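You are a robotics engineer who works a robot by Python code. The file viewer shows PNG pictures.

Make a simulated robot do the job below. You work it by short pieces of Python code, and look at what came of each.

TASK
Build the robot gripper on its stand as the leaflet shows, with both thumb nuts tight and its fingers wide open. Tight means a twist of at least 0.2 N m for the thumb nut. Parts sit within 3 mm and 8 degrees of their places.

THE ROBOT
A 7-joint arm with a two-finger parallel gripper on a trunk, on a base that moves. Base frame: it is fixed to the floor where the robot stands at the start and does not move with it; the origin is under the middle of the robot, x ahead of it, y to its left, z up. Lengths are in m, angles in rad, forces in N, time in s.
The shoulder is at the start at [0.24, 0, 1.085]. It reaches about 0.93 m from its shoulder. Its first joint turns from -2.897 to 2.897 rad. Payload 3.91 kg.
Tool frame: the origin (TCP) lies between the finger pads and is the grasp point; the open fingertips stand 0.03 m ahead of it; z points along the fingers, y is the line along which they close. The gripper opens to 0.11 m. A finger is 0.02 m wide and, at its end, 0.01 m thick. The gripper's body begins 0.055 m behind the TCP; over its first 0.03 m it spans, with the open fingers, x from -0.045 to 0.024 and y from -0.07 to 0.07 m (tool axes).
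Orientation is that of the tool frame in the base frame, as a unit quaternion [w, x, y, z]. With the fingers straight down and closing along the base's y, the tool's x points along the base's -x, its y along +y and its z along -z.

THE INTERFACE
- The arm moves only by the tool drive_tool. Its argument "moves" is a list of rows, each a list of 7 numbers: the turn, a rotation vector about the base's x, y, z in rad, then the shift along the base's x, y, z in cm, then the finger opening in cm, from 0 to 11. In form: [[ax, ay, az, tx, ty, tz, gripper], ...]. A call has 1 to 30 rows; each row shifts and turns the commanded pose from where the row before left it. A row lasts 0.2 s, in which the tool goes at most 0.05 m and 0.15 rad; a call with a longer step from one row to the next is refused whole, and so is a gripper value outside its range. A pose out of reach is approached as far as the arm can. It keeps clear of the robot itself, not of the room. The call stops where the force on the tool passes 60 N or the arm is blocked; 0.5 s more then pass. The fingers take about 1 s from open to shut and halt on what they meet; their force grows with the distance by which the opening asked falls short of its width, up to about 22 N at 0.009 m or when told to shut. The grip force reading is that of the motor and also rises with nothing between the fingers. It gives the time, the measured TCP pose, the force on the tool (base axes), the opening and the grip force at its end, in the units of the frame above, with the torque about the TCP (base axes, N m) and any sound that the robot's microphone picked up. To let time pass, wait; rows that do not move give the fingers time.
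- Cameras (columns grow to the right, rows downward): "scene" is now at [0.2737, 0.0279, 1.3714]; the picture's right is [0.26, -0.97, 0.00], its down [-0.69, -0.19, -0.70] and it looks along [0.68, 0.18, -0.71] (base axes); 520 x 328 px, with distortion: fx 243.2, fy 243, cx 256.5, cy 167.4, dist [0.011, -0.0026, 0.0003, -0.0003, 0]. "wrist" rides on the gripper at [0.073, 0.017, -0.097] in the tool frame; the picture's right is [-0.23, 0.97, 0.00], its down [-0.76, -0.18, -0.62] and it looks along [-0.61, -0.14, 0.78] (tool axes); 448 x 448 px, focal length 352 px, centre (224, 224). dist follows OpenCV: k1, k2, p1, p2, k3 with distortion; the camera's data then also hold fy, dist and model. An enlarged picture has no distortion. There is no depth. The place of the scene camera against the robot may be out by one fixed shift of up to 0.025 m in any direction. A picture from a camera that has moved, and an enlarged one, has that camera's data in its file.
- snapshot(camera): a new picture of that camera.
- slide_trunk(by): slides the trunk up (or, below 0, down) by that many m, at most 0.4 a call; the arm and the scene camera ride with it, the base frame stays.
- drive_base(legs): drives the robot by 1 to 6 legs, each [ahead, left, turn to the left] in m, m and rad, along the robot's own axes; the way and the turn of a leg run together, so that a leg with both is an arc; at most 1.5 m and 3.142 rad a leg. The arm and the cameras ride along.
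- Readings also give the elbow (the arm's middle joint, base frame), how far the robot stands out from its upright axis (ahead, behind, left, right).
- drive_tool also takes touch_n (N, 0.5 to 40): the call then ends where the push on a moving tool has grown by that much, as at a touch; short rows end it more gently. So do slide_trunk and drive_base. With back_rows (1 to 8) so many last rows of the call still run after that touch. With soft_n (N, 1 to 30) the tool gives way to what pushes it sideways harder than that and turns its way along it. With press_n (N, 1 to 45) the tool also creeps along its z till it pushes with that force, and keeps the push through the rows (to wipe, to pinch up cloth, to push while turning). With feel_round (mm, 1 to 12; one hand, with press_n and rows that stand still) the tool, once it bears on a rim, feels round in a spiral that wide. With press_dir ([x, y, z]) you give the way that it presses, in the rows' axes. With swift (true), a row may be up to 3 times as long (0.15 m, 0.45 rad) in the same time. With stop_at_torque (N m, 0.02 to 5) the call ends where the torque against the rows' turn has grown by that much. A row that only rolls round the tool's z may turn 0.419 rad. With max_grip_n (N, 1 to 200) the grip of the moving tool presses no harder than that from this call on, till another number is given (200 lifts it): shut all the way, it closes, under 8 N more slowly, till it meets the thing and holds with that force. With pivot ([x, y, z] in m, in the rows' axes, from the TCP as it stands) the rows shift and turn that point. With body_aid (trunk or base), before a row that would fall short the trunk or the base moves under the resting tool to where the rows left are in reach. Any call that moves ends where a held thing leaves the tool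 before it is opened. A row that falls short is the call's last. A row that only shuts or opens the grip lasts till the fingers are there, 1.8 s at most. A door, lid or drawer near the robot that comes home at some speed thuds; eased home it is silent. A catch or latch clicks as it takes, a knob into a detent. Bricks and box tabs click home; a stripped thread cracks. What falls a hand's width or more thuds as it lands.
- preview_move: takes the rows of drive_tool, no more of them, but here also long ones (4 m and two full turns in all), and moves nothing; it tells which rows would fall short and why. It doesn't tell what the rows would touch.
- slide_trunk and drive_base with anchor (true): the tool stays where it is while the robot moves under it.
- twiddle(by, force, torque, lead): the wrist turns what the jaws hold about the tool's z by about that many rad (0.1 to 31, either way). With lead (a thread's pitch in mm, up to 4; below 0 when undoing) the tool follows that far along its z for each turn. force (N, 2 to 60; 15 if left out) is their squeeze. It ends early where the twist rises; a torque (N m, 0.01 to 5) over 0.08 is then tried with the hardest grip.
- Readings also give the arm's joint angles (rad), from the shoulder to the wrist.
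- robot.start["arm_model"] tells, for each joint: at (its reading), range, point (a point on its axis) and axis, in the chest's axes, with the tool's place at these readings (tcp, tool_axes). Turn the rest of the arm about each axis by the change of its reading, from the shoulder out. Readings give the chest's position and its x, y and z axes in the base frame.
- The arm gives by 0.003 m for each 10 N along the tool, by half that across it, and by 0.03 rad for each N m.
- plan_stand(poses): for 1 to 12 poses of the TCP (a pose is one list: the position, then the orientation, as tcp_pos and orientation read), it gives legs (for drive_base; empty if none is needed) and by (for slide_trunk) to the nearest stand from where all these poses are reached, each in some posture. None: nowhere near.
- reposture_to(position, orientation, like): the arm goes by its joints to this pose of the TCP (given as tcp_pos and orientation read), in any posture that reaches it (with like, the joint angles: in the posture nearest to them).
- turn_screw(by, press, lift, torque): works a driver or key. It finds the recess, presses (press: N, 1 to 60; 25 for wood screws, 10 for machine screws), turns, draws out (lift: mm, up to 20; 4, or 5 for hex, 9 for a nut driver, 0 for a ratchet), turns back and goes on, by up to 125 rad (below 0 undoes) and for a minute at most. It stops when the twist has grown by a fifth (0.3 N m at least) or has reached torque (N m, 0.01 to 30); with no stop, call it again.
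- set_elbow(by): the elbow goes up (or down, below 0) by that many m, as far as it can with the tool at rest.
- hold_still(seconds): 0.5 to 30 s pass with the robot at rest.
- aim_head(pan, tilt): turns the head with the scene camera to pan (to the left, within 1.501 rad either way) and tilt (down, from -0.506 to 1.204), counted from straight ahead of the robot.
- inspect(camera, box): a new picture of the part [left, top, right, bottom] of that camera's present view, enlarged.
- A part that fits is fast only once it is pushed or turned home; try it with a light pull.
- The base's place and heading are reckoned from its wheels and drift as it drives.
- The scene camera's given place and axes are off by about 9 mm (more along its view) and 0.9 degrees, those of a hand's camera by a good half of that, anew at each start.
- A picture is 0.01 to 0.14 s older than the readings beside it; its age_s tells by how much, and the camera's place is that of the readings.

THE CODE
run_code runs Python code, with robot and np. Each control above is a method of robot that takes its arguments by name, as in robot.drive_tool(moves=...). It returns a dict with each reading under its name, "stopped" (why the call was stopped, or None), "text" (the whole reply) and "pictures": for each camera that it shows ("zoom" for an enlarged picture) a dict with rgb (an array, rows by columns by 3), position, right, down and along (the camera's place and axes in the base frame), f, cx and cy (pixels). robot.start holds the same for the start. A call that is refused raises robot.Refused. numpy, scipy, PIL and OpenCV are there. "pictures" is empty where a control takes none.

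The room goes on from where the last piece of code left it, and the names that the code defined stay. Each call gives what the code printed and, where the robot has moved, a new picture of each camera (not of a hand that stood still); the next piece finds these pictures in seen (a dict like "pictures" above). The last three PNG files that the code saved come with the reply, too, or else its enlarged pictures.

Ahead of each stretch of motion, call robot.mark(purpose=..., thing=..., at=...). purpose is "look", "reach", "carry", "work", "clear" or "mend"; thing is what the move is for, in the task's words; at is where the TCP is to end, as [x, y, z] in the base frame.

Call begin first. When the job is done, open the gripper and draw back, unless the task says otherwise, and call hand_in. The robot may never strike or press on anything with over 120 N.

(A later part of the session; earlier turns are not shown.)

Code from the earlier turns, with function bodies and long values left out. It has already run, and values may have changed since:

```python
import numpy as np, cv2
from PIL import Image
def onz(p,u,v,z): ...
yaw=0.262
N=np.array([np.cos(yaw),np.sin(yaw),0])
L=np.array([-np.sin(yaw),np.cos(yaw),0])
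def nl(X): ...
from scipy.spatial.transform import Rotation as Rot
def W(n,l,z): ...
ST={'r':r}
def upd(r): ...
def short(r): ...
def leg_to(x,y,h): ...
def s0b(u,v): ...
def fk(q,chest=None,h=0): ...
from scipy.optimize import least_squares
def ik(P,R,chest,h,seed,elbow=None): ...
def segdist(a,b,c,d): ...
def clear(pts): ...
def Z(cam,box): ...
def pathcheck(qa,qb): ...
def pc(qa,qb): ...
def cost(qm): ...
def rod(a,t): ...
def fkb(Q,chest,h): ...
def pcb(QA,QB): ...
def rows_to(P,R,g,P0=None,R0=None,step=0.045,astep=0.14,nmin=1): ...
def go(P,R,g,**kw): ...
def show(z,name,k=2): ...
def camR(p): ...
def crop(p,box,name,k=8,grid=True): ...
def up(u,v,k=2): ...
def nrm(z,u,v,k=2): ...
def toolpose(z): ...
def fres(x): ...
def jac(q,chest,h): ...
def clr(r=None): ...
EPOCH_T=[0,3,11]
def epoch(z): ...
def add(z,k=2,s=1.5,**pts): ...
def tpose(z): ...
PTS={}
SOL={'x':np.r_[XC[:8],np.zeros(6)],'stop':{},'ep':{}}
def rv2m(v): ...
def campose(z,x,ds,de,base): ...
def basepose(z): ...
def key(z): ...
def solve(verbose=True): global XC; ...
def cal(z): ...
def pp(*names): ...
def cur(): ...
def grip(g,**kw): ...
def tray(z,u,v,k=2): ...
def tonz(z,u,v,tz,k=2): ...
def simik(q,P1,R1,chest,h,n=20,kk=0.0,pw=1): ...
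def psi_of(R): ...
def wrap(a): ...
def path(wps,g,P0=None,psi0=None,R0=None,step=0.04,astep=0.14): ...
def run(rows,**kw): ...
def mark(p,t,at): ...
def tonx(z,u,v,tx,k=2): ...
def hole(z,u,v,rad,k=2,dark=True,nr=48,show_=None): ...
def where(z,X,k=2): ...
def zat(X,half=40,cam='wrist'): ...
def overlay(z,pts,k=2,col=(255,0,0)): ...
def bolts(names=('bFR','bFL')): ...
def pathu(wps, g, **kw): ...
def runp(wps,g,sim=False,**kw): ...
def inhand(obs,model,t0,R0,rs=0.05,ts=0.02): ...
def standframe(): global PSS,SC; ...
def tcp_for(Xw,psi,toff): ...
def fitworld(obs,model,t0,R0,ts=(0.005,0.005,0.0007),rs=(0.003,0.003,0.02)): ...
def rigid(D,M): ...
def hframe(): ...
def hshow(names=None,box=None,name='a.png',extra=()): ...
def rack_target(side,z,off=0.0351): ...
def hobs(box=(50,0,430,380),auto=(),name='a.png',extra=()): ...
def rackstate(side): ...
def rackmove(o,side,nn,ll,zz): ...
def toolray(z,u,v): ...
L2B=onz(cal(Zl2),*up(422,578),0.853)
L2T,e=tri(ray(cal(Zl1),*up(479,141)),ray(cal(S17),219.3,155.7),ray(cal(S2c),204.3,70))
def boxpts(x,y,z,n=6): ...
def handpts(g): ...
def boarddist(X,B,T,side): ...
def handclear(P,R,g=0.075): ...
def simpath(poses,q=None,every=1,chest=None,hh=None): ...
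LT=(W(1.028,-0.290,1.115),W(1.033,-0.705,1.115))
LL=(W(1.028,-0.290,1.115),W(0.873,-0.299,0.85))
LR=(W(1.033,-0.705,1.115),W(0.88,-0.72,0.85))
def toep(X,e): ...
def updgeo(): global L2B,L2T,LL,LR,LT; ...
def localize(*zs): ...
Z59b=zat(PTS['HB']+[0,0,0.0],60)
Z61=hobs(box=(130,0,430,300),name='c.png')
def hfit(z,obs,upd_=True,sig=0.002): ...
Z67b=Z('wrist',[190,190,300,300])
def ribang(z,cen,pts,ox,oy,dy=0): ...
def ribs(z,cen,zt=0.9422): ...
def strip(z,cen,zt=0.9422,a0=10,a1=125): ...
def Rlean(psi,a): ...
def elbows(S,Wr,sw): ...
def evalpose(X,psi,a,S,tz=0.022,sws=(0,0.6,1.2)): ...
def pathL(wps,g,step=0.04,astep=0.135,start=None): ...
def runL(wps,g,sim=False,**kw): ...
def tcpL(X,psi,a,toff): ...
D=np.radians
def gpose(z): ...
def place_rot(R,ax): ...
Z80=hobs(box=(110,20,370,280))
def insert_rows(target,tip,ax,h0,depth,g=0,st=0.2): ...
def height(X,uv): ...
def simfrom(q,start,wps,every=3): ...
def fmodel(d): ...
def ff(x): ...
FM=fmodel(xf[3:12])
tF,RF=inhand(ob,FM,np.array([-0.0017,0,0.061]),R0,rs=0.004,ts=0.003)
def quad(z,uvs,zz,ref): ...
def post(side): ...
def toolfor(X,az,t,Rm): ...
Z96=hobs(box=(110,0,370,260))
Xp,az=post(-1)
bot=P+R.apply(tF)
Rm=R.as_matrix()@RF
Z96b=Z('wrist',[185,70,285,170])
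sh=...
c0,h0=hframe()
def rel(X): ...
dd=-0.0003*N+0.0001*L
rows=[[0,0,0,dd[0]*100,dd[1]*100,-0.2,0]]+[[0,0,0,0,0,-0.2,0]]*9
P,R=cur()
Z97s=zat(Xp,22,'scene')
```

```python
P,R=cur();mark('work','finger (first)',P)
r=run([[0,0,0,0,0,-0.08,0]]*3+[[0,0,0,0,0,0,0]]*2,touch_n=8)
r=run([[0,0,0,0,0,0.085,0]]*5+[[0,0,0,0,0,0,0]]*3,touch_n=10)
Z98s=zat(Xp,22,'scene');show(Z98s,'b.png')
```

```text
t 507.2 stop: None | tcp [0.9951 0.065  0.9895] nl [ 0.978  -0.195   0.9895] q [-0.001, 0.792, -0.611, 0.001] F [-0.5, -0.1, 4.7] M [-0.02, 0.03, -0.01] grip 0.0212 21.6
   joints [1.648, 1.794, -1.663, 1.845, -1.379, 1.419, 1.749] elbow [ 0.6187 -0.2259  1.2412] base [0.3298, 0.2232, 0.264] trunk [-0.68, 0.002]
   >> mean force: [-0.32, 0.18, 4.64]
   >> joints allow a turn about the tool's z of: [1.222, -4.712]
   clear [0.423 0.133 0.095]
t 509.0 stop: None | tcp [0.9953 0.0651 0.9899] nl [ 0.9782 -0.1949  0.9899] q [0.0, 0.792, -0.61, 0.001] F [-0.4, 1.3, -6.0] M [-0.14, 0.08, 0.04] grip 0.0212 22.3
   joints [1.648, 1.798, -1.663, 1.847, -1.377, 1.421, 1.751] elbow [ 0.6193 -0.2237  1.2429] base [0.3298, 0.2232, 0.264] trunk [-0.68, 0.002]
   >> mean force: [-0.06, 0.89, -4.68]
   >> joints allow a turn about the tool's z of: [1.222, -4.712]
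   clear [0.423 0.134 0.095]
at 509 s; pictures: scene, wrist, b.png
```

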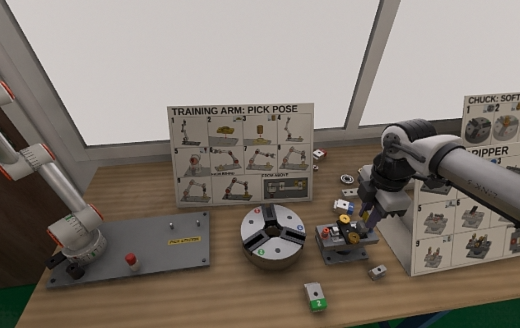

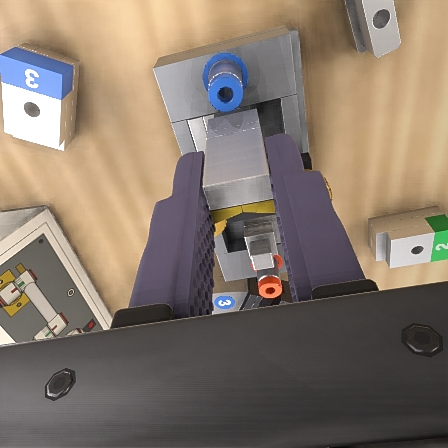

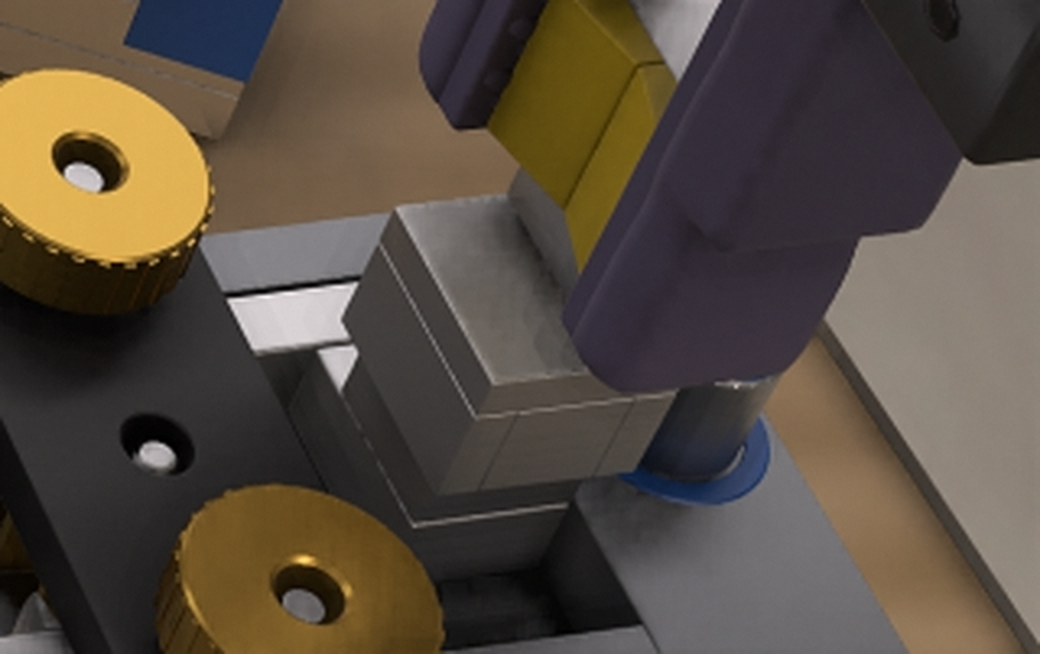

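```python
P,R=cur();r=ST['r'];ch=np.array(r['chest position']);bx,by,bh=r['robot x, y, heading']
wps=[(P+[0,0,0.04],D(-270),0),(W(0.93,-0.21,1.04),D(-270),D(-3)),(W(0.87,-0.24,1.04),D(-271),D(-8))]
rows,poses=pathL(wps,3.4);print(len(rows),robot.preview_move(moves=rows)['text']);q=simpath(poses,every=2)
tgt=W(0.35,-0.29,0);dB=np.r_[tgt[:2]-[bx,by],0];chN=ch+dB;print(nl(dB))
print('drive',[min(v[1] for v in handclear(poses[-1][0]+dB*s,poses[-1][1],0.034).values()) for s in np.linspace(0,1,7)])
st=(wps[-1][0]+dB,wps[-1][1],wps[-1][2])
a2=D(-22);ps2=D(-272.5);Pg2=tcpL(W(0.9585,-0.767,0.8936),ps2,a2,[0,0,0.018])
q=simfrom(q,st,[(W(0.875,-0.75,1.02),D(-272),D(-18)),(W(0.93,-0.787,0.985),ps2,a2),(Pg2+[0,0,0.042],ps2,a2),(Pg2,ps2,a2)],every=1)
XL,azL=post(1);PpL=tcpL(np.r_[XL[:2],0.9725]+0.003*L,D(-180),a2,[0,0,0.018])
q=simfrom(q,(Pg2,ps2,a2),[(Pg2+[0,0,0.065],ps2,a2),(W(0.90,-0.785,1.01),D(-265),D(-20)),(W(0.845,-0.70,1.04),D(-250),D(-12)),(W(0.845,-0.45,1.06),D(-215),D(-8)),(W(0.86,-0.25,1.065),D(-190),D(-10)),(W(0.93,-0.135,1.05),D(-182),D(-18)),(PpL+[0,0,0.04],D(-180),a2),(PpL,D(-180),a2)],every=1)
```

```text
5 every row is in reach
[ 1.65  1.83 -1.6   1.83 -1.33  1.47  1.74] el [ 0.62 -0.22  1.25] tcp [ 0.979 -0.195  1.023] [0.431 0.155 0.095] hand L/main 0.171 0.043
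[ 1.81  1.81 -1.54  1.89 -1.28  1.52  1.65] el [ 0.57 -0.22  1.25] tcp [ 0.927 -0.211  1.04 ] [0.474 0.178 0.094] hand L/main 0.227 0.051
[ 1.96  1.77 -1.51  1.88 -1.23  1.57  1.52] el [ 0.51 -0.21  1.24] tcp [ 0.87 -0.24  1.04] [0.506 0.206 0.113] hand L/main 0.284 0.059
[-0.0264 -0.4202  0.    ]
drive [np.float64(0.068), np.float64(0.061), np.float64(0.064), np.float64(0.068), np.float64(0.072), np.float64(0.076), np.float64(0.08)]
-- 7
[ 1.91  1.74 -1.53  1.71 -1.19  1.62  1.41] el [ 0.5  -0.64  1.23] tcp [ 0.849 -0.697  1.036] [0.409 0.226 0.122] hand L/main 0.616 0.055
[ 1.83  1.71 -1.56  1.52 -1.17  1.66  1.31] el [ 0.53 -0.64  1.21] tcp [ 0.862 -0.732  1.027] [0.409 0.223 0.108] hand L/main 0.639 0.042
[ 1.72  1.67 -1.59  1.31 -1.15  1.7   1.22] el [ 0.57 -0.65  1.2 ] tcp [ 0.884 -0.759  1.015] [0.409 0.218 0.094] hand L/main 0.653 0.033
[ 1.6   1.64 -1.62  1.11 -1.15  1.72  1.14] el [ 0.61 -0.65  1.19] tcp [ 0.912 -0.779  0.999] [0.409 0.211 0.084] hand L/main 0.659 0.047
[ 1.5   1.61 -1.64  0.96 -1.16  1.72  1.09] el [ 0.65 -0.65  1.18] tcp [ 0.94  -0.785  0.977] [0.373 0.193 0.076] hand L/main 0.655 0.056
[ 1.47  1.57 -1.66  0.96 -1.17  1.67  1.11] el [ 0.66 -0.64  1.16] tcp [ 0.958 -0.774  0.948] [0.356 0.166 0.065] hand L/main 0.637 0.037
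[ 1.46  1.52 -1.69  0.94 -1.2   1.62  1.09] el [ 0.66 -0.64  1.14] tcp [ 0.958 -0.774  0.91 ] [0.345 0.153 0.071] hand L/main 0.635 0.036
-- 24
[ 1.47  1.58 -1.67  0.96 -1.17  1.67  1.11] el [ 0.66 -0.64  1.16] tcp [ 0.958 -0.774  0.949] [0.357 0.166 0.065] hand L/main 0.637 0.037
[ 1.48  1.63 -1.65  0.97 -1.14  1.72  1.11] el [ 0.65 -0.65  1.18] tcp [ 0.952 -0.776  0.986] [0.371 0.183 0.067] hand L/main 0.644 0.046
[ 1.56  1.66 -1.64  1.04 -1.14  1.75  1.03] el [ 0.63 -0.65  1.2 ] tcp [ 0.917 -0.785  1.003] [0.4   0.209 0.088] hand L/main 0.661 0.05
[ 1.67  1.71 -1.63  1.21 -1.15  1.74  0.99] el [ 0.59 -0.65  1.21] tcp [ 0.884 -0.776  1.018] [0.409 0.221 0.105] hand L/main 0.662 0.043
[ 1.78  1.75 -1.61  1.44 -1.16  1.7   1.01] el [ 0.55 -0.64  1.23] tcp [ 0.863 -0.745  1.03 ] [0.409 0.218 0.113] hand L/main 0.642 0.046
[ 1.86  1.78 -1.58  1.64 -1.18  1.66  1.03] el [ 0.52 -0.64  1.24] tcp [ 0.848 -0.71   1.038] [0.409 0.219 0.124] hand L/main 0.617 0.058
[ 1.91  1.8  -1.55  1.79 -1.18  1.64  1.03] el [ 0.5  -0.63  1.25] tcp [ 0.84  -0.672  1.044] [0.409 0.221 0.139] hand L/main 0.587 0.069
[ 1.93  1.81 -1.51  1.92 -1.17  1.63  1.04] el [ 0.5  -0.63  1.25] tcp [ 0.837 -0.634  1.048] [0.409 0.225 0.158] hand L/main 0.556 0.075
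[ 1.93  1.82 -1.48  2.04 -1.17  1.62  1.06] el [ 0.49 -0.63  1.26] tcp [ 0.837 -0.595  1.052] [0.409 0.226 0.181] hand L/main 0.525 0.079
[ 1.92  1.82 -1.45  2.14 -1.16  1.61  1.09] el [ 0.5  -0.63  1.26] tcp [ 0.839 -0.556  1.055] [0.409 0.225 0.188] hand L/main 0.495 0.081
[ 1.88  1.83 -1.41  2.22 -1.14  1.6   1.12] el [ 0.51 -0.63  1.26] tcp [ 0.841 -0.517  1.057] [0.409 0.224 0.185] hand L/main 0.467 0.083
[ 1.83  1.83 -1.39  2.29 -1.12  1.59  1.16] el [ 0.53 -0.63  1.27] tcp [ 0.844 -0.478  1.059] [0.409 0.222 0.182] hand L/main 0.437 0.084
[ 1.76  1.84 -1.36  2.35 -1.1   1.58  1.2 ] el [ 0.56 -0.64  1.27] tcp [ 0.845 -0.439  1.06 ] [0.409 0.22  0.179] hand L/main 0.41 0.086
[ 1.67  1.85 -1.34  2.4  -1.08  1.56  1.24] el [ 0.59 -0.64  1.27] tcp [ 0.846 -0.4    1.062] [0.409 0.219 0.171] hand L/main 0.388 0.088
[ 1.56  1.86 -1.32  2.43 -1.06  1.55  1.29] el [ 0.62 -0.63  1.27] tcp [ 0.847 -0.361  1.063] [0.409 0.217 0.149] hand L/main 0.369 0.084
[ 1.43  1.87 -1.32  2.44 -1.04  1.54  1.34] el [ 0.67 -0.62  1.28] tcp [ 0.849 -0.321  1.064] [0.402 0.214 0.134] hand L/main 0.353 0.079
[ 1.29  1.88 -1.33  2.43 -1.03  1.52  1.38] el [ 0.71 -0.61  1.28] tcp [ 0.853 -0.283  1.065] [0.361 0.209 0.128] hand L/main 0.337 0.073
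[ 1.14  1.88 -1.35  2.39 -1.02  1.51  1.43] el [ 0.76 -0.58  1.28] tcp [ 0.862 -0.244  1.065] [0.322 0.205 0.129] hand L/main 0.309 0.067
[ 0.99  1.88 -1.39  2.31 -1.02  1.52  1.45] el [ 0.8  -0.56  1.28] tcp [ 0.876 -0.208  1.063] [0.284 0.199 0.135] hand L/main 0.279 0.056
[ 0.85  1.86 -1.44  2.2  -1.02  1.54  1.44] el [ 0.84 -0.52  1.27] tcp [ 0.896 -0.175  1.059] [0.248 0.184 0.145] hand L/main 0.247 0.066
[ 0.72  1.83 -1.49  2.07 -1.02  1.57  1.4 ] el [ 0.87 -0.49  1.26] tcp [ 0.92  -0.144  1.053] [0.217 0.165 0.159] hand L/main 0.215 0.091
[ 0.62  1.79 -1.53  1.92 -1.02  1.62  1.32] el [ 0.89 -0.47  1.24] tcp [ 0.953 -0.127  1.045] [0.191 0.141 0.166] hand L/main 0.176 0.093
[ 0.56  1.75 -1.58  1.78 -1.04  1.66  1.22] el [ 0.91 -0.45  1.23] tcp [ 0.986 -0.121  1.028] [0.171 0.116 0.166] hand L/main 0.135 0.096
[ 0.55  1.7  -1.64  1.79 -1.09  1.61  1.21] el [ 0.91 -0.45  1.21] tcp [ 0.986 -0.121  0.989] [0.156 0.089 0.166] hand L/main 0.117 0.097
at 509 s; pictures: scene, wrist
```

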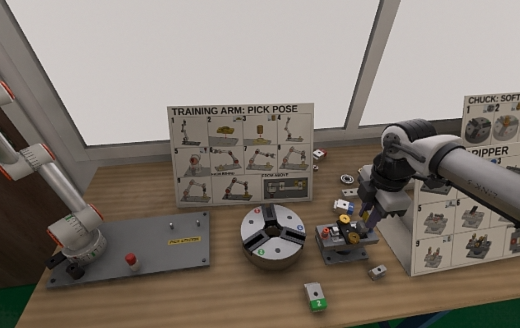

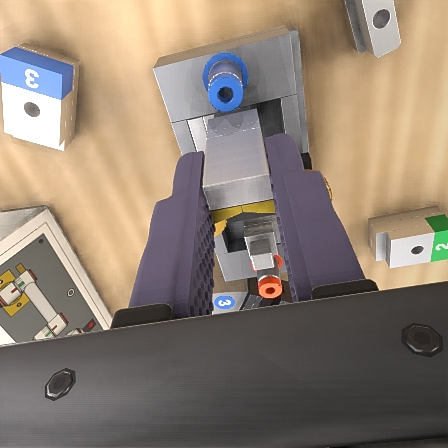

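```python
mark('clear','finger (first)',W(0.855,-0.24,1.04))
r=run([[0,0,0,0,0,-0.19,0],[0,0,0,0,0,0,3.6]])
P,R=cur()
wps=[(P+[0,0,0.04],D(-270),0),(W(0.925,-0.205,1.042),D(-270),D(-3)),(W(0.855,-0.24,1.04),D(-271),D(-8))]
r=runL(wps,3.6)
Z99s=zat(PTS['HAx']+[0,0,0.02],45,'scene');show(Z99s,'a.png')
print(min(v[1] for v in handclear(*cur(),0.036).values()))
```

```text
t 509.9 stop: None | tcp [0.9956 0.0648 0.9912] nl [ 0.9784 -0.1953  0.9912] q [0.0, 0.792, -0.61, 0.001] F [0.1, -0.7, -0.5] M [0.03, 0.0, -0.02] grip 0.0366 0.1
   joints [1.646, 1.798, -1.663, 1.845, -1.377, 1.421, 1.751] elbow [ 0.6205 -0.2239  1.2408] base [0.3298, 0.2232, 0.264] trunk [-0.68, 0.002]
   >> joints allow a turn about the tool's z of: [1.222, -4.712]
   clear [0.423 0.134 0.095]
t 511.4 stop: None | tcp [ 0.8868 -0.011   1.0399] nl [ 0.8537 -0.2403  1.0399] q [-0.046, 0.785, -0.615, -0.057] F [1.0, -0.5, 0.1] M [0.03, 0.0, 0.01] grip 0.0366 0.1
   joints [2.004, 1.805, -1.536, 1.909, -1.19, 1.534, 1.489] elbow [ 0.4983 -0.2016  1.2513] base [0.3298, 0.2232, 0.264] trunk [-0.68, 0.002]
   >> joints allow a turn about the tool's z of: [1.047, -4.538]
   clear [0.521 0.219 0.125]
0.081
at 511 s; pictures: scene, wrist, a.png
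```

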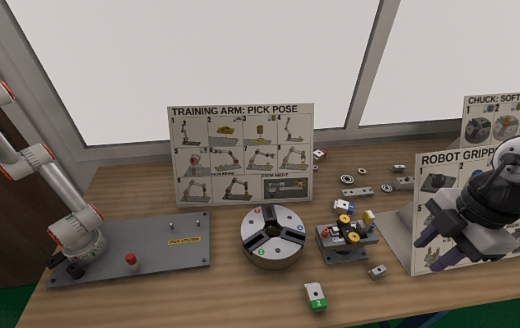

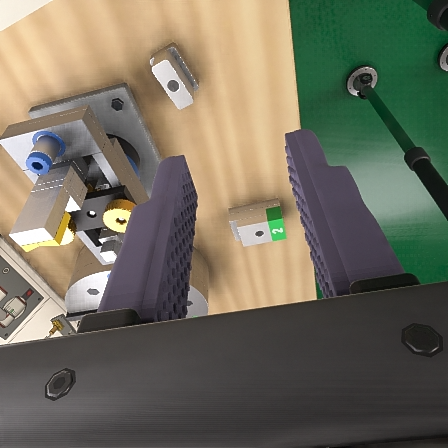

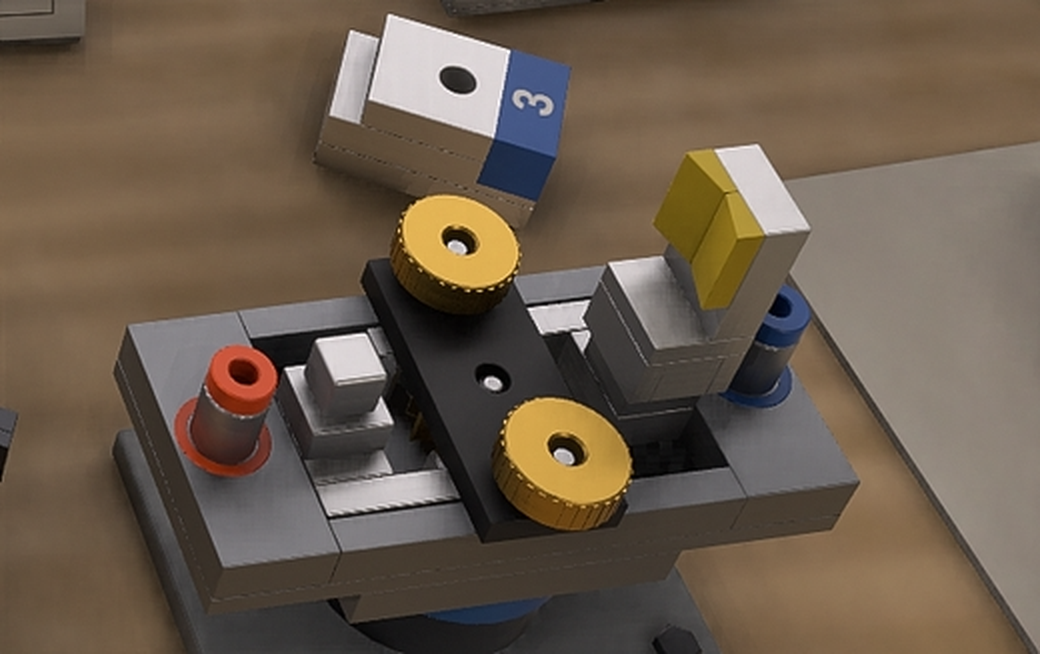

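```python
tgt=W(0.365,-0.30,0);leg=leg_to(tgt[0],tgt[1],0.262);print(leg)
mark('reach','finger (second)',Pg2)
r=upd(robot.drive_base(legs=[leg]));short(r)
EPOCH_T.append(r['clock']-0.2)
Z100=Z('scene',[0,100,330,308]);show(Z100,'a.png')
```

```text
[-0.011787024597984985, -0.43014912393839866, -0.0020000000000000018]
t 515.3 stop: None | tcp [ 0.989  -0.4417  1.039 ] nl [ 0.8408 -0.6828  1.039 ] q [-0.045, 0.784, -0.617, -0.056] F [0.1, 0.1, -0.3] M [-0.04, 0.0, -0.01] grip 0.0366 0.1
   joints [2.002, 1.806, -1.536, 1.909, -1.19, 1.536, 1.491] elbow [ 0.4855 -0.6401  1.2492] base [0.4281, -0.2035, 0.251] trunk [-0.68, 0.002]
at 515 s; pictures: scene, wrist, a.png
```

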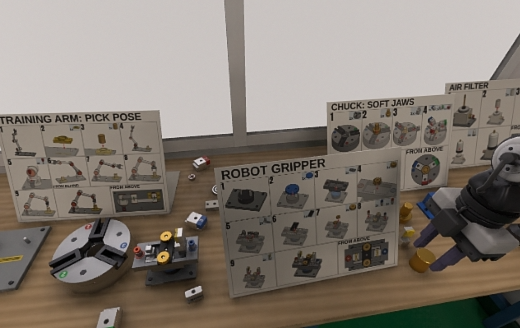

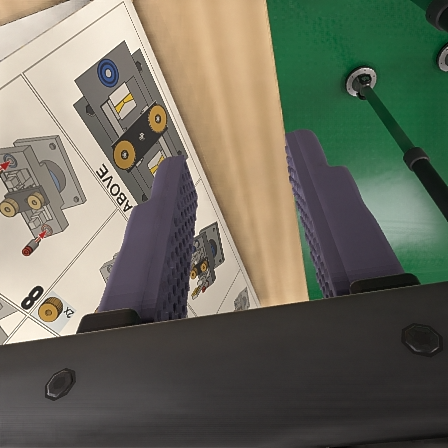

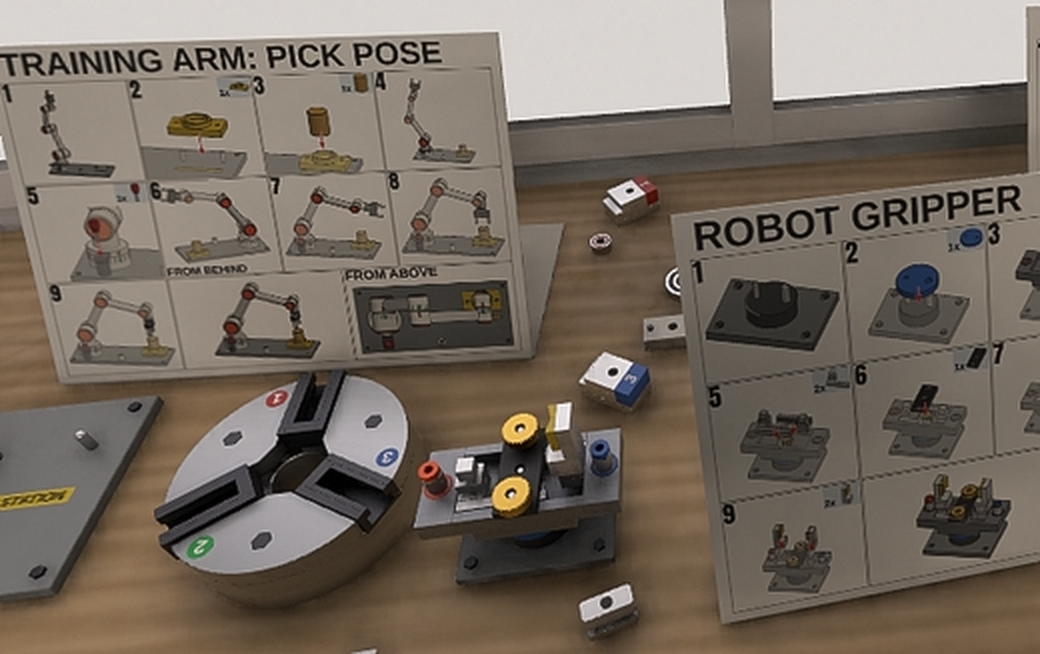

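```python
SOL['ep'][len(EPOCH_T)-1]=np.zeros(3)
nm=['bFL','bFR','bBR','SF','SB','HAx','j3','CFL','CFR','CBR']
Z100a=Z('scene',[115,200,265,295]);Image.fromarray(overlay(Z100a,[PTS[k] for k in nm])).save('a.png');print({k:np.round(where(Z100a,PTS[k])) for k in nm})
Z100b=Z('scene',[180,140,260,215]);Image.fromarray(overlay(Z100b,[PTS[k] for k in ('leafTL','rkL')])).save('b.png');print({k:np.round(where(Z100b,PTS[k])) for k in ('leafTL','rkL')})
Z100c=Z('scene',[350,140,520,280]);lr=[LR[0]+(LR[1]-LR[0])*t for t in np.linspace(0,1,6)];Image.fromarray(overlay(Z100c,lr+[W(0.9669,-0.7568,0.9056)])).save('c.png')
```

```text
{'bFL': array([224., 550.]), 'bFR': array([507., 510.]), 'bBR': array([516., 348.]), 'SF': array([314., 405.]), 'SB': array([334., 261.]), 'HAx': array([334., 350.]), 'j3': array([541., 131.]), 'CFL': array([ 98., 478.]), 'CFR': array([549., 414.]), 'CBR': array([554., 256.])}
{'leafTL': array([434., 258.]), 'rkL': array([392., 562.])}
at 515 s; pictures: a.png, b.png, c.png
```

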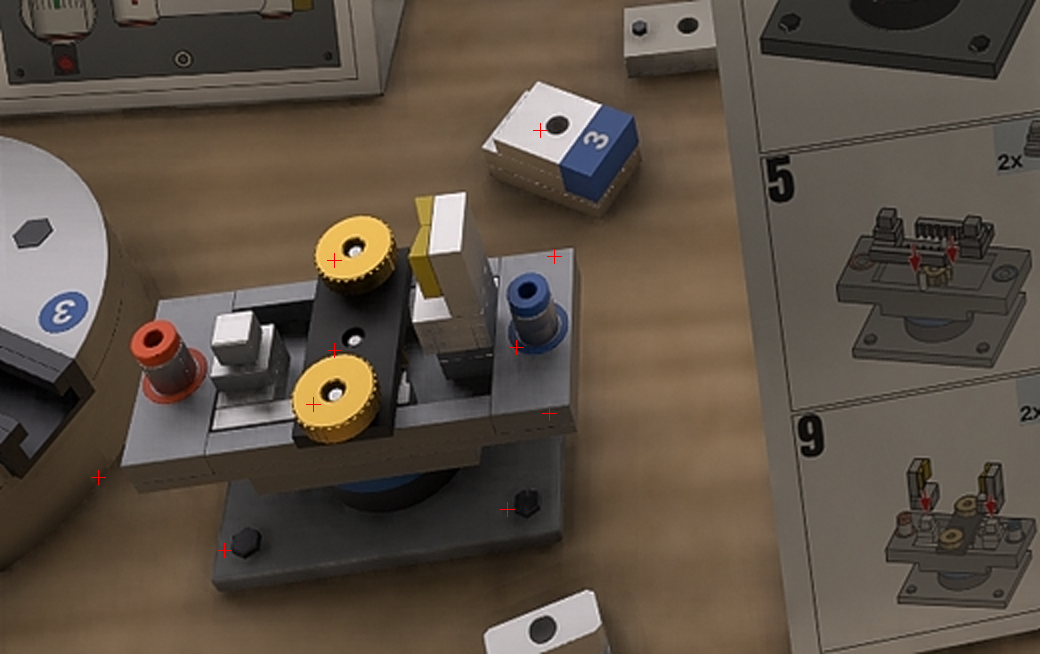

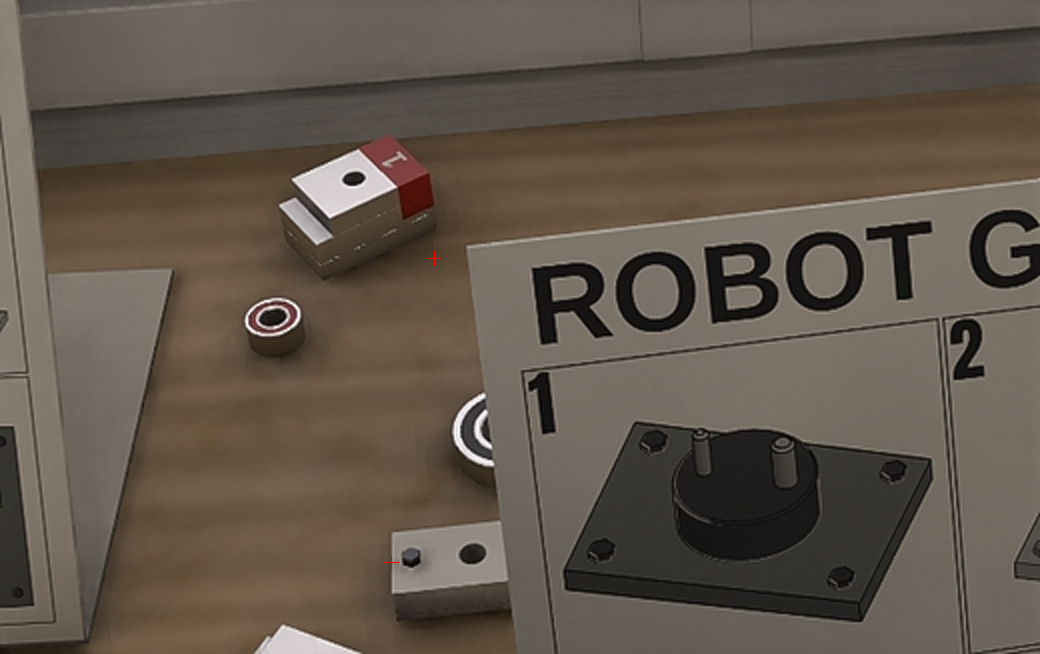

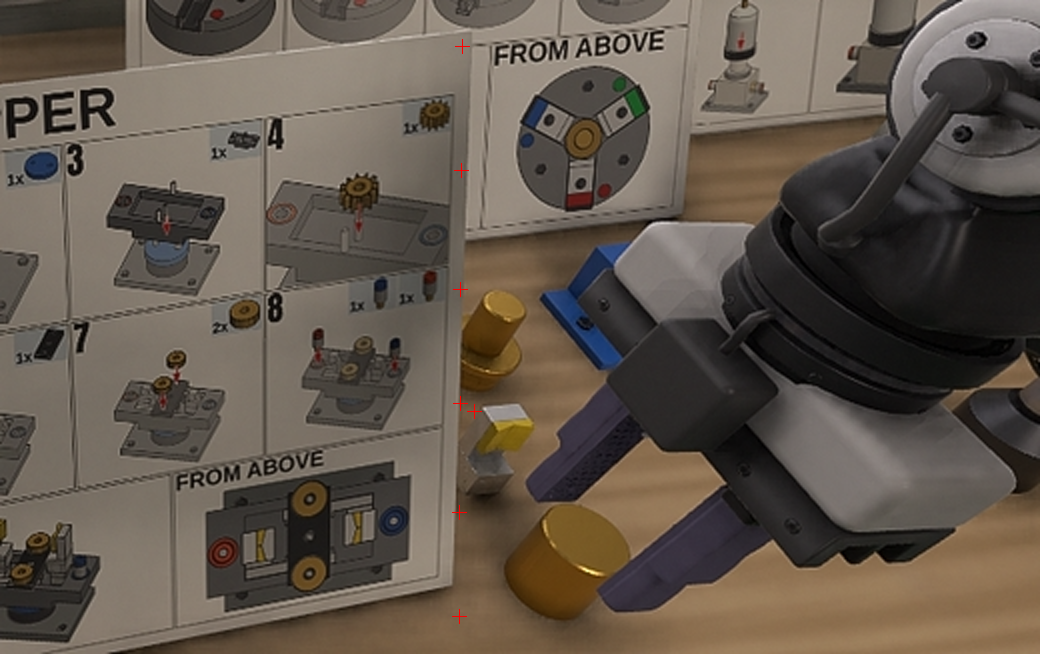

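```python
obs=[(Z100a,k,v) for k,v in dict(bFL=(246,541),bFR=(527,501),SF=(336,395),SB=(355,252),HAx=(354,340),j3=(557,125),CFL=(122,466),CFR=(570,405),CBR=(574,247)).items()]+[(Z100b,'leafTL',(467,246)),(Z100b,'rkL',(411,555))]
cc=PTS['HAx'].copy()
def T_(X,p): return cc+rv2m([0,0,p[2]])@(X-cc)+[p[0],p[1],0]
def f(p): return np.r_[np.concatenate([(where(z,T_(PTS[k],p))-uv)/1.5 for z,k,uv in obs]),p[2]/0.01]
s=least_squares(f,np.zeros(3),x_scale=1e-3);print(s.x,np.round(s.fun,1))
PTS_ep6={k:v.copy() for k,v in PTS.items()};TP=s.x
for k in PTS: PTS[k]=T_(PTS[k],TP)
LT,LL,LR=[tuple(T_(x,TP) for x in e) for e in (LT,LL,LR)];L2B,L2T=T_(L2B,TP),T_(L2T,TP)
tr=onz(cal(Z100c),*up(471,29),1.1136);br=onz(cal(Z100c),*up(453,585),0.851);print('old',[nl(x) for x in LR],'new',nl(tr),nl(br),'LL',[nl(x) for x in LL])
Z101=zat(W(0.96,-0.77,0.88),22,'scene');show(Z101,'a.png')
Z101w=Z('wrist',[0,0,260,260]);Image.fromarray(overlay(Z101w,[br+(tr-br)*t for t in np.linspace(0,1,11)])).save('b.png')
print(nl(hframe()[0]),np.degrees(hframe()[1]))
```

```text
[ 0.0041 -0.0058 -0.0003] [ 0.1 -0.5  0.2 -0.7  0.4 -0.2  0.5 -0.2  1.2  0.6  0.5 -0.6  0.   0.7
  0.2 -0.8 -0.1  0.4 -2.4  1.8  0.4 -0.4 -0. ]
old [array([ 1.0374, -0.7089,  1.115 ]), array([ 0.8844, -0.7239,  0.85  ])] new [ 1.0488 -0.7163  1.1136] [ 0.8982 -0.7236  0.851 ] LL [array([ 1.0324, -0.2939,  1.115 ]), array([ 0.8774, -0.3029,  0.85  ])]
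[ 0.981  -0.1659  0.9202] 0.21837679027315252
at 515 s; pictures: a.png, b.png
```

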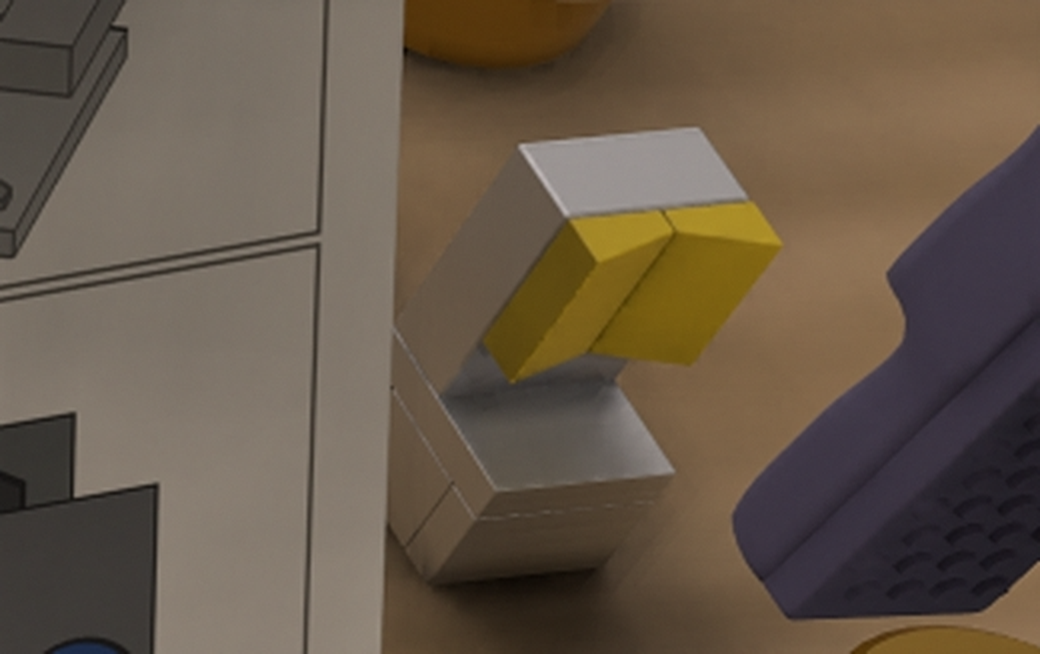

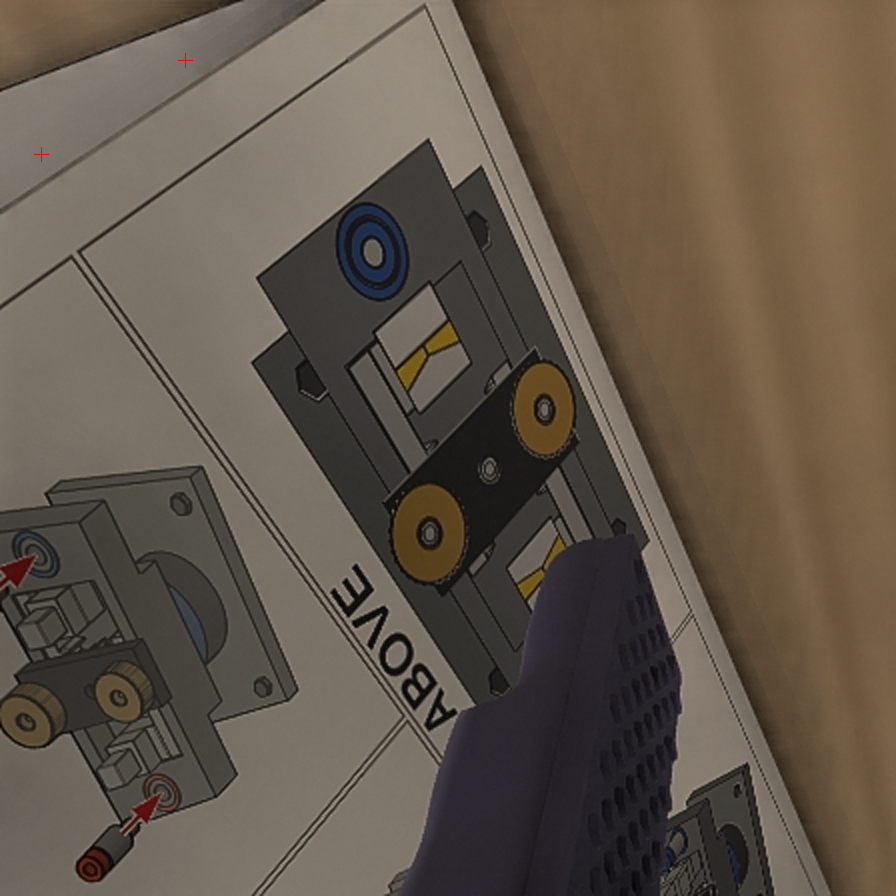

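```python
LR=(tr,br);LT=(LT[0],tr)
def fitfinger(views,x0):
    def f(x): return np.concatenate([(where(z,rv2m([0,0,x[2]])@FM[k]+[x[0],x[1],0.850+x[3]])-uv)/1.5 for z,ob in views for k,uv in ob.items()]+[[x[3]/0.0007]])
    s=least_squares(f,np.r_[x0,0],x_scale=1e-3);x=s.x;X=np.r_[x[:2],0.85+x[3]];print(nl(X),np.degrees(x[2]-yaw),np.round(s.fun,1));return X,x[2]
F2,az2=fitfinger([(Z101,dict(tbm=(519,145),tbp=(699,127),tfm=(568,218),tfp=(749,201),pdm=(597,264),pdp=(783,243),b2m=(394,327),f2m=(496,491),f2p=(674,472),f1m=(477,520),f0m=(433,588),f0p=(605,567)))],np.r_[W(0.956,-0.77,0)[:2],yaw+np.pi])
# distance of the hand to the main leaflet as a true rectangle
def mainclear(P,R,g=0.036):
    A,B_,C=LL[1],LR[1],LR[0];u=C-B_;Lu=np.linalg.norm(u);u=u/Lu;v=A-B_;v=v-u*(v@u);Lv=np.linalg.norm(v);v/=Lv;o={}
    for k,pts in handpts(g).items():
        Dd=P+R.apply(pts)-B_;a=np.clip(Dd@u,0,Lu);b=np.clip(Dd@v,0,Lv);o[k]=round(np.linalg.norm(Dd-a[:,None]*u-b[:,None]*v,axis=1).min(),3)
    return o
ps2=az2-yaw-D(180)-D(270);a2=D(-22);print(np.degrees(ps2))
G2=np.array([-0.00305,0,0.0436]);Pg2=tcpL(F2+rv2m([0,0,az2])@G2,ps2,a2,[0,0,0.018]);print(nl(Pg2))
wps=[(W(0.868,-0.765,1.02),D(-272),D(-18)),(W(0.93,-0.80,0.985),ps2,a2),(Pg2+[0,0,0.042]-0.008*L,ps2,a2)]
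rows,poses=pathL(wps+[(Pg2,ps2,a2)],3.6);simpath(poses);print([min(mainclear(*p).values()) for p in poses],mainclear(*poses[-1]));print(robot.preview_move(moves=rows)['text'])
```

```text
[ 0.9578 -0.7739  0.8495] 178.00574214743656 [-0.4 -0.3 -0.3 -0.5  0.3  0.1  0.9 -1.   1.7  0.1 -0.2  1.4 -1.5 -0.3
  1.3  1.1  1.4  0.9 -0.4  1.  -2.4 -2.  -0.6 -0.7 -0.7]
-271.99425785256346
[ 0.9606 -0.7807  0.9098]
[ 1.94  1.77 -1.56  1.73 -1.16  1.59  1.38] el [ 0.5  -0.65  1.23] tcp [ 0.846 -0.719  1.035] [0.398 0.242 0.137] hand L/main 0.632 0.059
[ 1.86  1.73 -1.59  1.54 -1.14  1.65  1.28] el [ 0.53 -0.66  1.22] tcp [ 0.859 -0.753  1.025] [0.398 0.24  0.125] hand L/main 0.654 0.049
[ 1.75  1.69 -1.61  1.35 -1.13  1.68  1.2 ] el [ 0.57 -0.67  1.21] tcp [ 0.884 -0.777  1.012] [0.398 0.231 0.109] hand L/main 0.664 0.044
[ 1.64  1.66 -1.64  1.17 -1.12  1.7   1.14] el [ 0.61 -0.67  1.19] tcp [ 0.913 -0.794  0.997] [0.398 0.219 0.094] hand L/main 0.667 0.055
[ 1.54  1.62 -1.66  1.04 -1.14  1.69  1.1 ] el [ 0.64 -0.67  1.18] tcp [ 0.943 -0.799  0.975] [0.388 0.199 0.082] hand L/main 0.661 0.062
[ 1.5   1.59 -1.69  1.04 -1.15  1.65  1.12] el [ 0.66 -0.67  1.17] tcp [ 0.961 -0.787  0.947] [0.371 0.172 0.067] hand L/main 0.643 0.044
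[ 1.51  1.54 -1.72  1.06 -1.18  1.59  1.12] el [ 0.65 -0.67  1.15] tcp [ 0.961 -0.781  0.91 ] [0.364 0.156 0.064] hand L/main 0.635 0.037
[np.float64(0.097), np.float64(0.092), np.float64(0.081), np.float64(0.063), np.float64(0.056), np.float64(0.058), np.float64(0.043), np.float64(0.037)] {'body': np.float64(0.057), 'side': np.float64(0.04), 'cam': np.float64(0.149), 'wrist': np.float64(0.072), 'fing': np.float64(0.037)}
every row is in reach
at 515 s; pictures: scene, wrist
```

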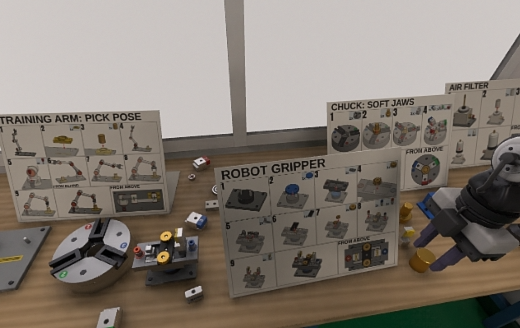

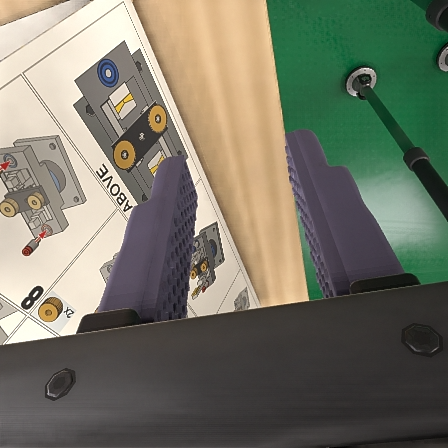

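```python
mark('reach','finger (second)',Pg2)
r=runL(wps,3.6)
Z102=zat(F2+[0,0,0.03],80);Image.fromarray(overlay(Z102,[F2+rv2m([0,0,az2])@FM[k] for k in ('tbp','tfp','pdp','tbm','pdm','b0p','f0p','f2p','b2p')])).save('a.png')
print({k:np.round(where(Z102,F2+rv2m([0,0,az2])@FM[k])) for k in ('tbp','tfp','pdp','tbm','tfm','pdm','b0p','f0p','f2p','b2p','f2m')})
```

```text
t 516.9 stop: None | tcp [ 1.1316 -0.5129  0.9519] nl [ 0.9601 -0.7885  0.9519] q [-0.119, 0.768, -0.61, -0.153] F [0.0, 0.8, 0.8] M [0.01, 0.0, -0.01] grip 0.0366 0.0
   joints [1.506, 1.592, -1.681, 1.03, -1.148, 1.663, 1.119] elbow [ 0.6589 -0.6683  1.1657] base [0.4282, -0.2038, 0.251] trunk [-0.68, 0.002]
   >> joints allow a turn about the tool's z of: [1.92, -4.189]
   clear [0.373 0.18  0.071]
{'tbp': array([310., 609.]), 'tfp': array([444., 579.]), 'pdp': array([528., 561.]), 'tbm': array([374., 802.]), 'tfm': array([493., 777.]), 'pdm': array([566., 762.]), 'b0p': array([265., 136.]), 'f0p': array([518.,  71.]), 'f2p': array([548., 217.]), 'b2p': array([279., 284.]), 'f2m': array([581., 436.])}
at 517 s; pictures: scene, wrist, a.png
```

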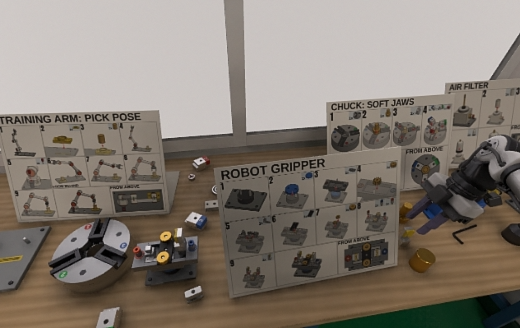

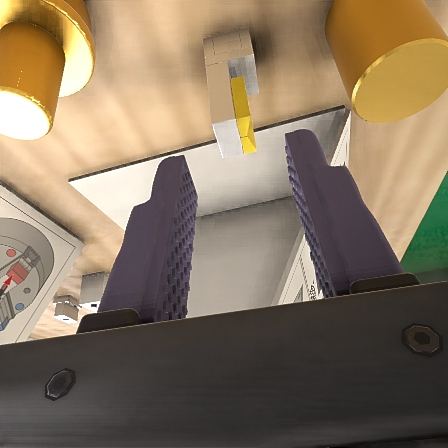

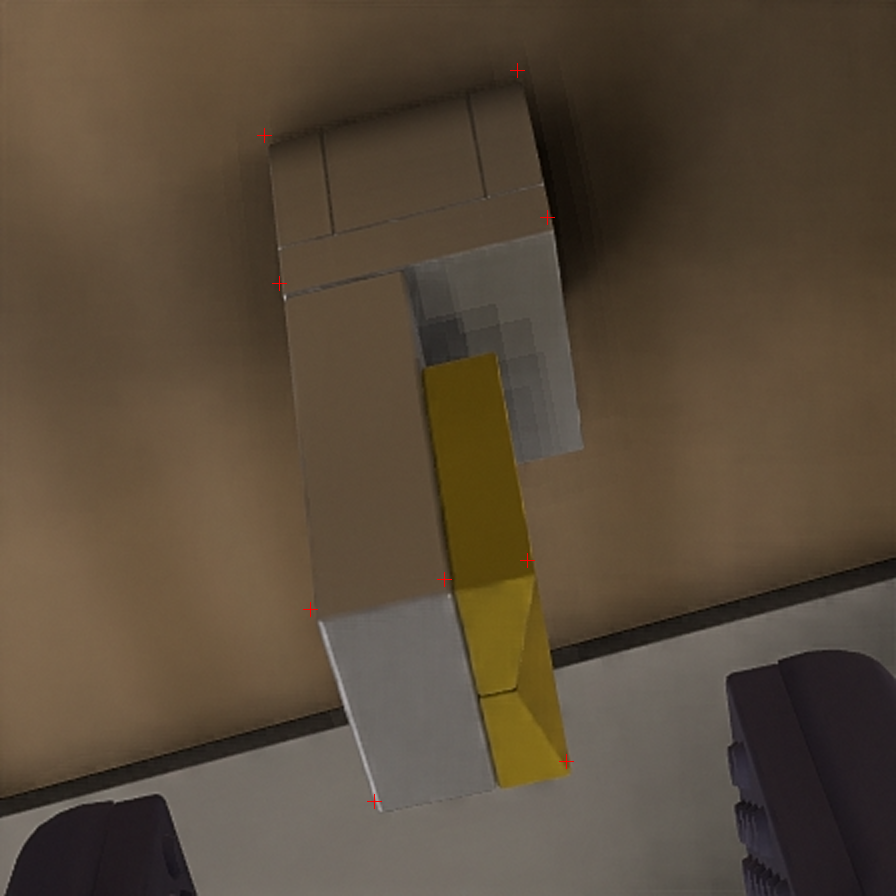

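```python
F2,az2=fitfinger([(Z102,dict(tbp=(317,622),tfp=(451,592),pdp=(535,573),tbm=(380,812),tfm=(497,787),pdm=(570,772),b0p=(268,146),f0p=(523,83),f2p=(553,231),b2p=(283,297),f2m=(584,448),b1p=(278,248),f1p=(544,184)))],np.r_[F2[:2],az2])
ps2=az2-yaw-D(180)-D(270);Pg2=tcpL(F2+rv2m([0,0,az2])@G2,ps2,a2,[0,0,0.018]);print(nl(Pg2),np.degrees(ps2))
r=runL([(Pg2,ps2,a2)],3.6,step=0.016)
Z103=zat(F2+[0,0,0.03],95);Image.fromarray(overlay(Z103,[F2+rv2m([0,0,az2])@FM[k] for k in ('tbp','tfp','pdp','tbm','pdm','b0p','f0p','f2p','b2p')])).save('a.png')
P,R=cur();print(R.inv().apply(F2+rv2m([0,0,az2])@G2-P)*1000)
```

```text
[ 0.9576 -0.773   0.85  ] 177.83125672301026 [-0.3 -0.4 -0.5  0.1 -1.2  0.6 -0.9  0.2  0.   0.7  0.3  0.6  1.4  0.8
 -0.3  0.3 -0.1 -0.4  1.1 -1.1  0.2 -0.7  1.3 -0.2 -0.6 -0.6 -0. ]
[ 0.9604 -0.7799  0.9103] -272.16874327698974
t 518.0 stop: None | tcp [ 1.1281 -0.5044  0.9095] nl [ 0.959  -0.7794  0.9095] q [-0.119, 0.766, -0.614, -0.146] F [0.3, 0.4, 0.1] M [-0.01, 0.03, -0.02] grip 0.0366 0.1
   joints [1.524, 1.539, -1.714, 1.08, -1.185, 1.583, 1.138] elbow [ 0.6499 -0.6652  1.1482] base [0.4282, -0.2038, 0.251] trunk [-0.68, 0.002]
   >> joints allow a turn about the tool's z of: [1.92, -4.189]
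   clear [0.369 0.159 0.064]
[-0.2622 -0.6434 17.037 ]
at 518 s; pictures: scene, wrist, a.png
```

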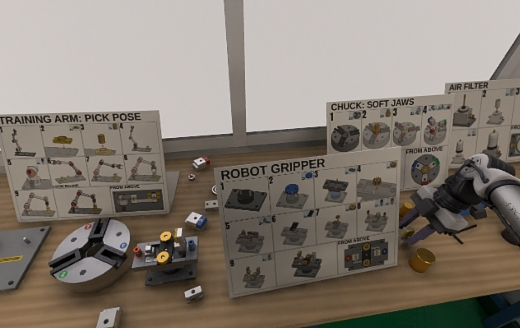

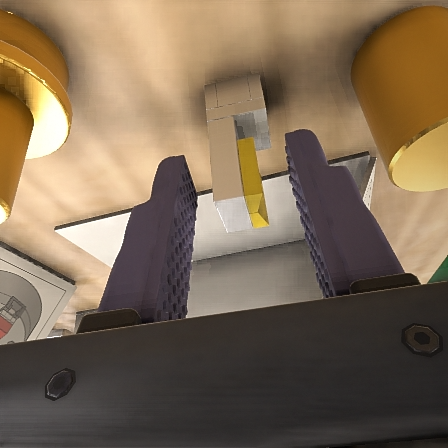

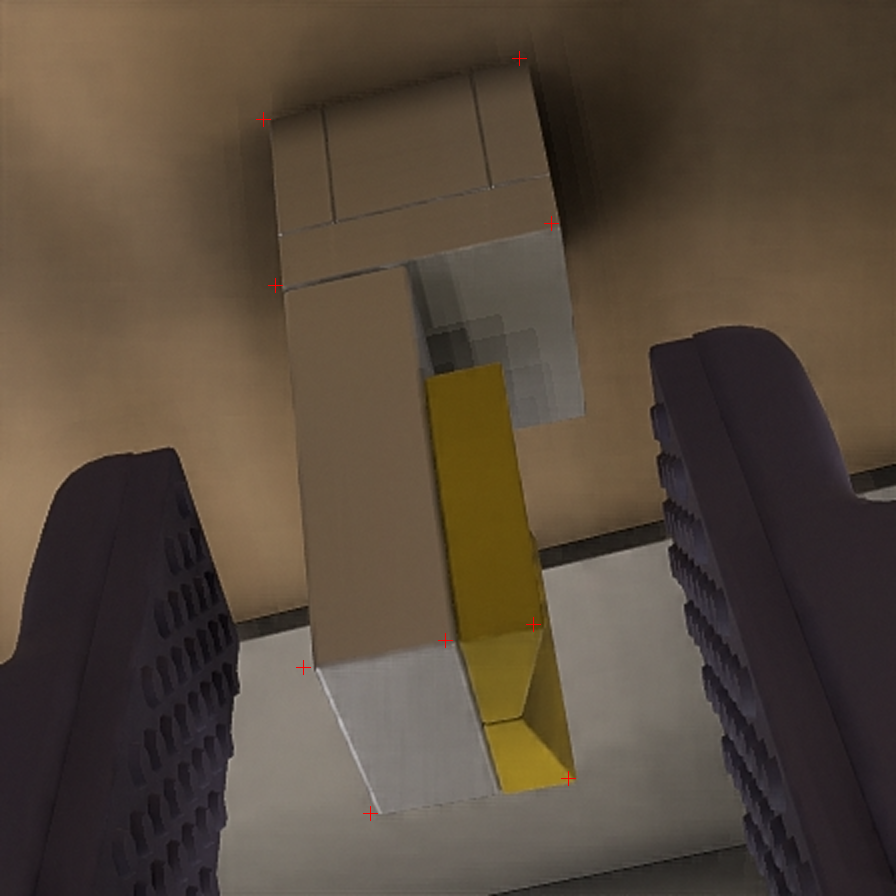

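```python
r=grip(0)
Z104=Z('wrist',[143,63,333,253]);show(Z104,'a.png')
mark('carry','finger (second)',np.r_[post(1)[0][:2],0.989])
r=run([[0,0,0,0,0,v,0] for v in (0.4,1,2,3)])
Z105=Z('wrist',[143,63,333,253]);show(Z105,'b.png')
```

```text
t 518.7 stop: None | tcp [ 1.128  -0.5043  0.9095] nl [ 0.9589 -0.7793  0.9095] q [-0.119, 0.767, -0.614, -0.145] F [0.1, 0.1, 0.6] M [0.0, 0.0, -0.01] grip 0.0153 22.5
   joints [1.525, 1.539, -1.714, 1.08, -1.185, 1.583, 1.14] elbow [ 0.6499 -0.6652  1.1482] base [0.4281, -0.2038, 0.251] trunk [-0.68, 0.002]
   >> mean force: [0.19, 0.04, 0.09]
   >> joints allow a turn about the tool's z of: [1.92, -4.189]
t 519.9 stop: None | tcp [ 1.1285 -0.5042  0.9749] nl [ 0.9594 -0.7793  0.9749] q [-0.119, 0.766, -0.614, -0.144] F [-0.3, -0.4, 0.0] M [0.0, 0.01, 0.02] grip 0.0152 21.9
   joints [1.536, 1.627, -1.663, 1.101, -1.131, 1.66, 1.173] elbow [ 0.6472 -0.6671  1.1808] base [0.4281, -0.2038, 0.251] trunk [-0.68, 0.002]
   >> joints allow a turn about the tool's z of: [1.92, -4.189]
   clear [0.389 0.18  0.064]
at 520 s; pictures: scene, wrist, a.png, b.png
```

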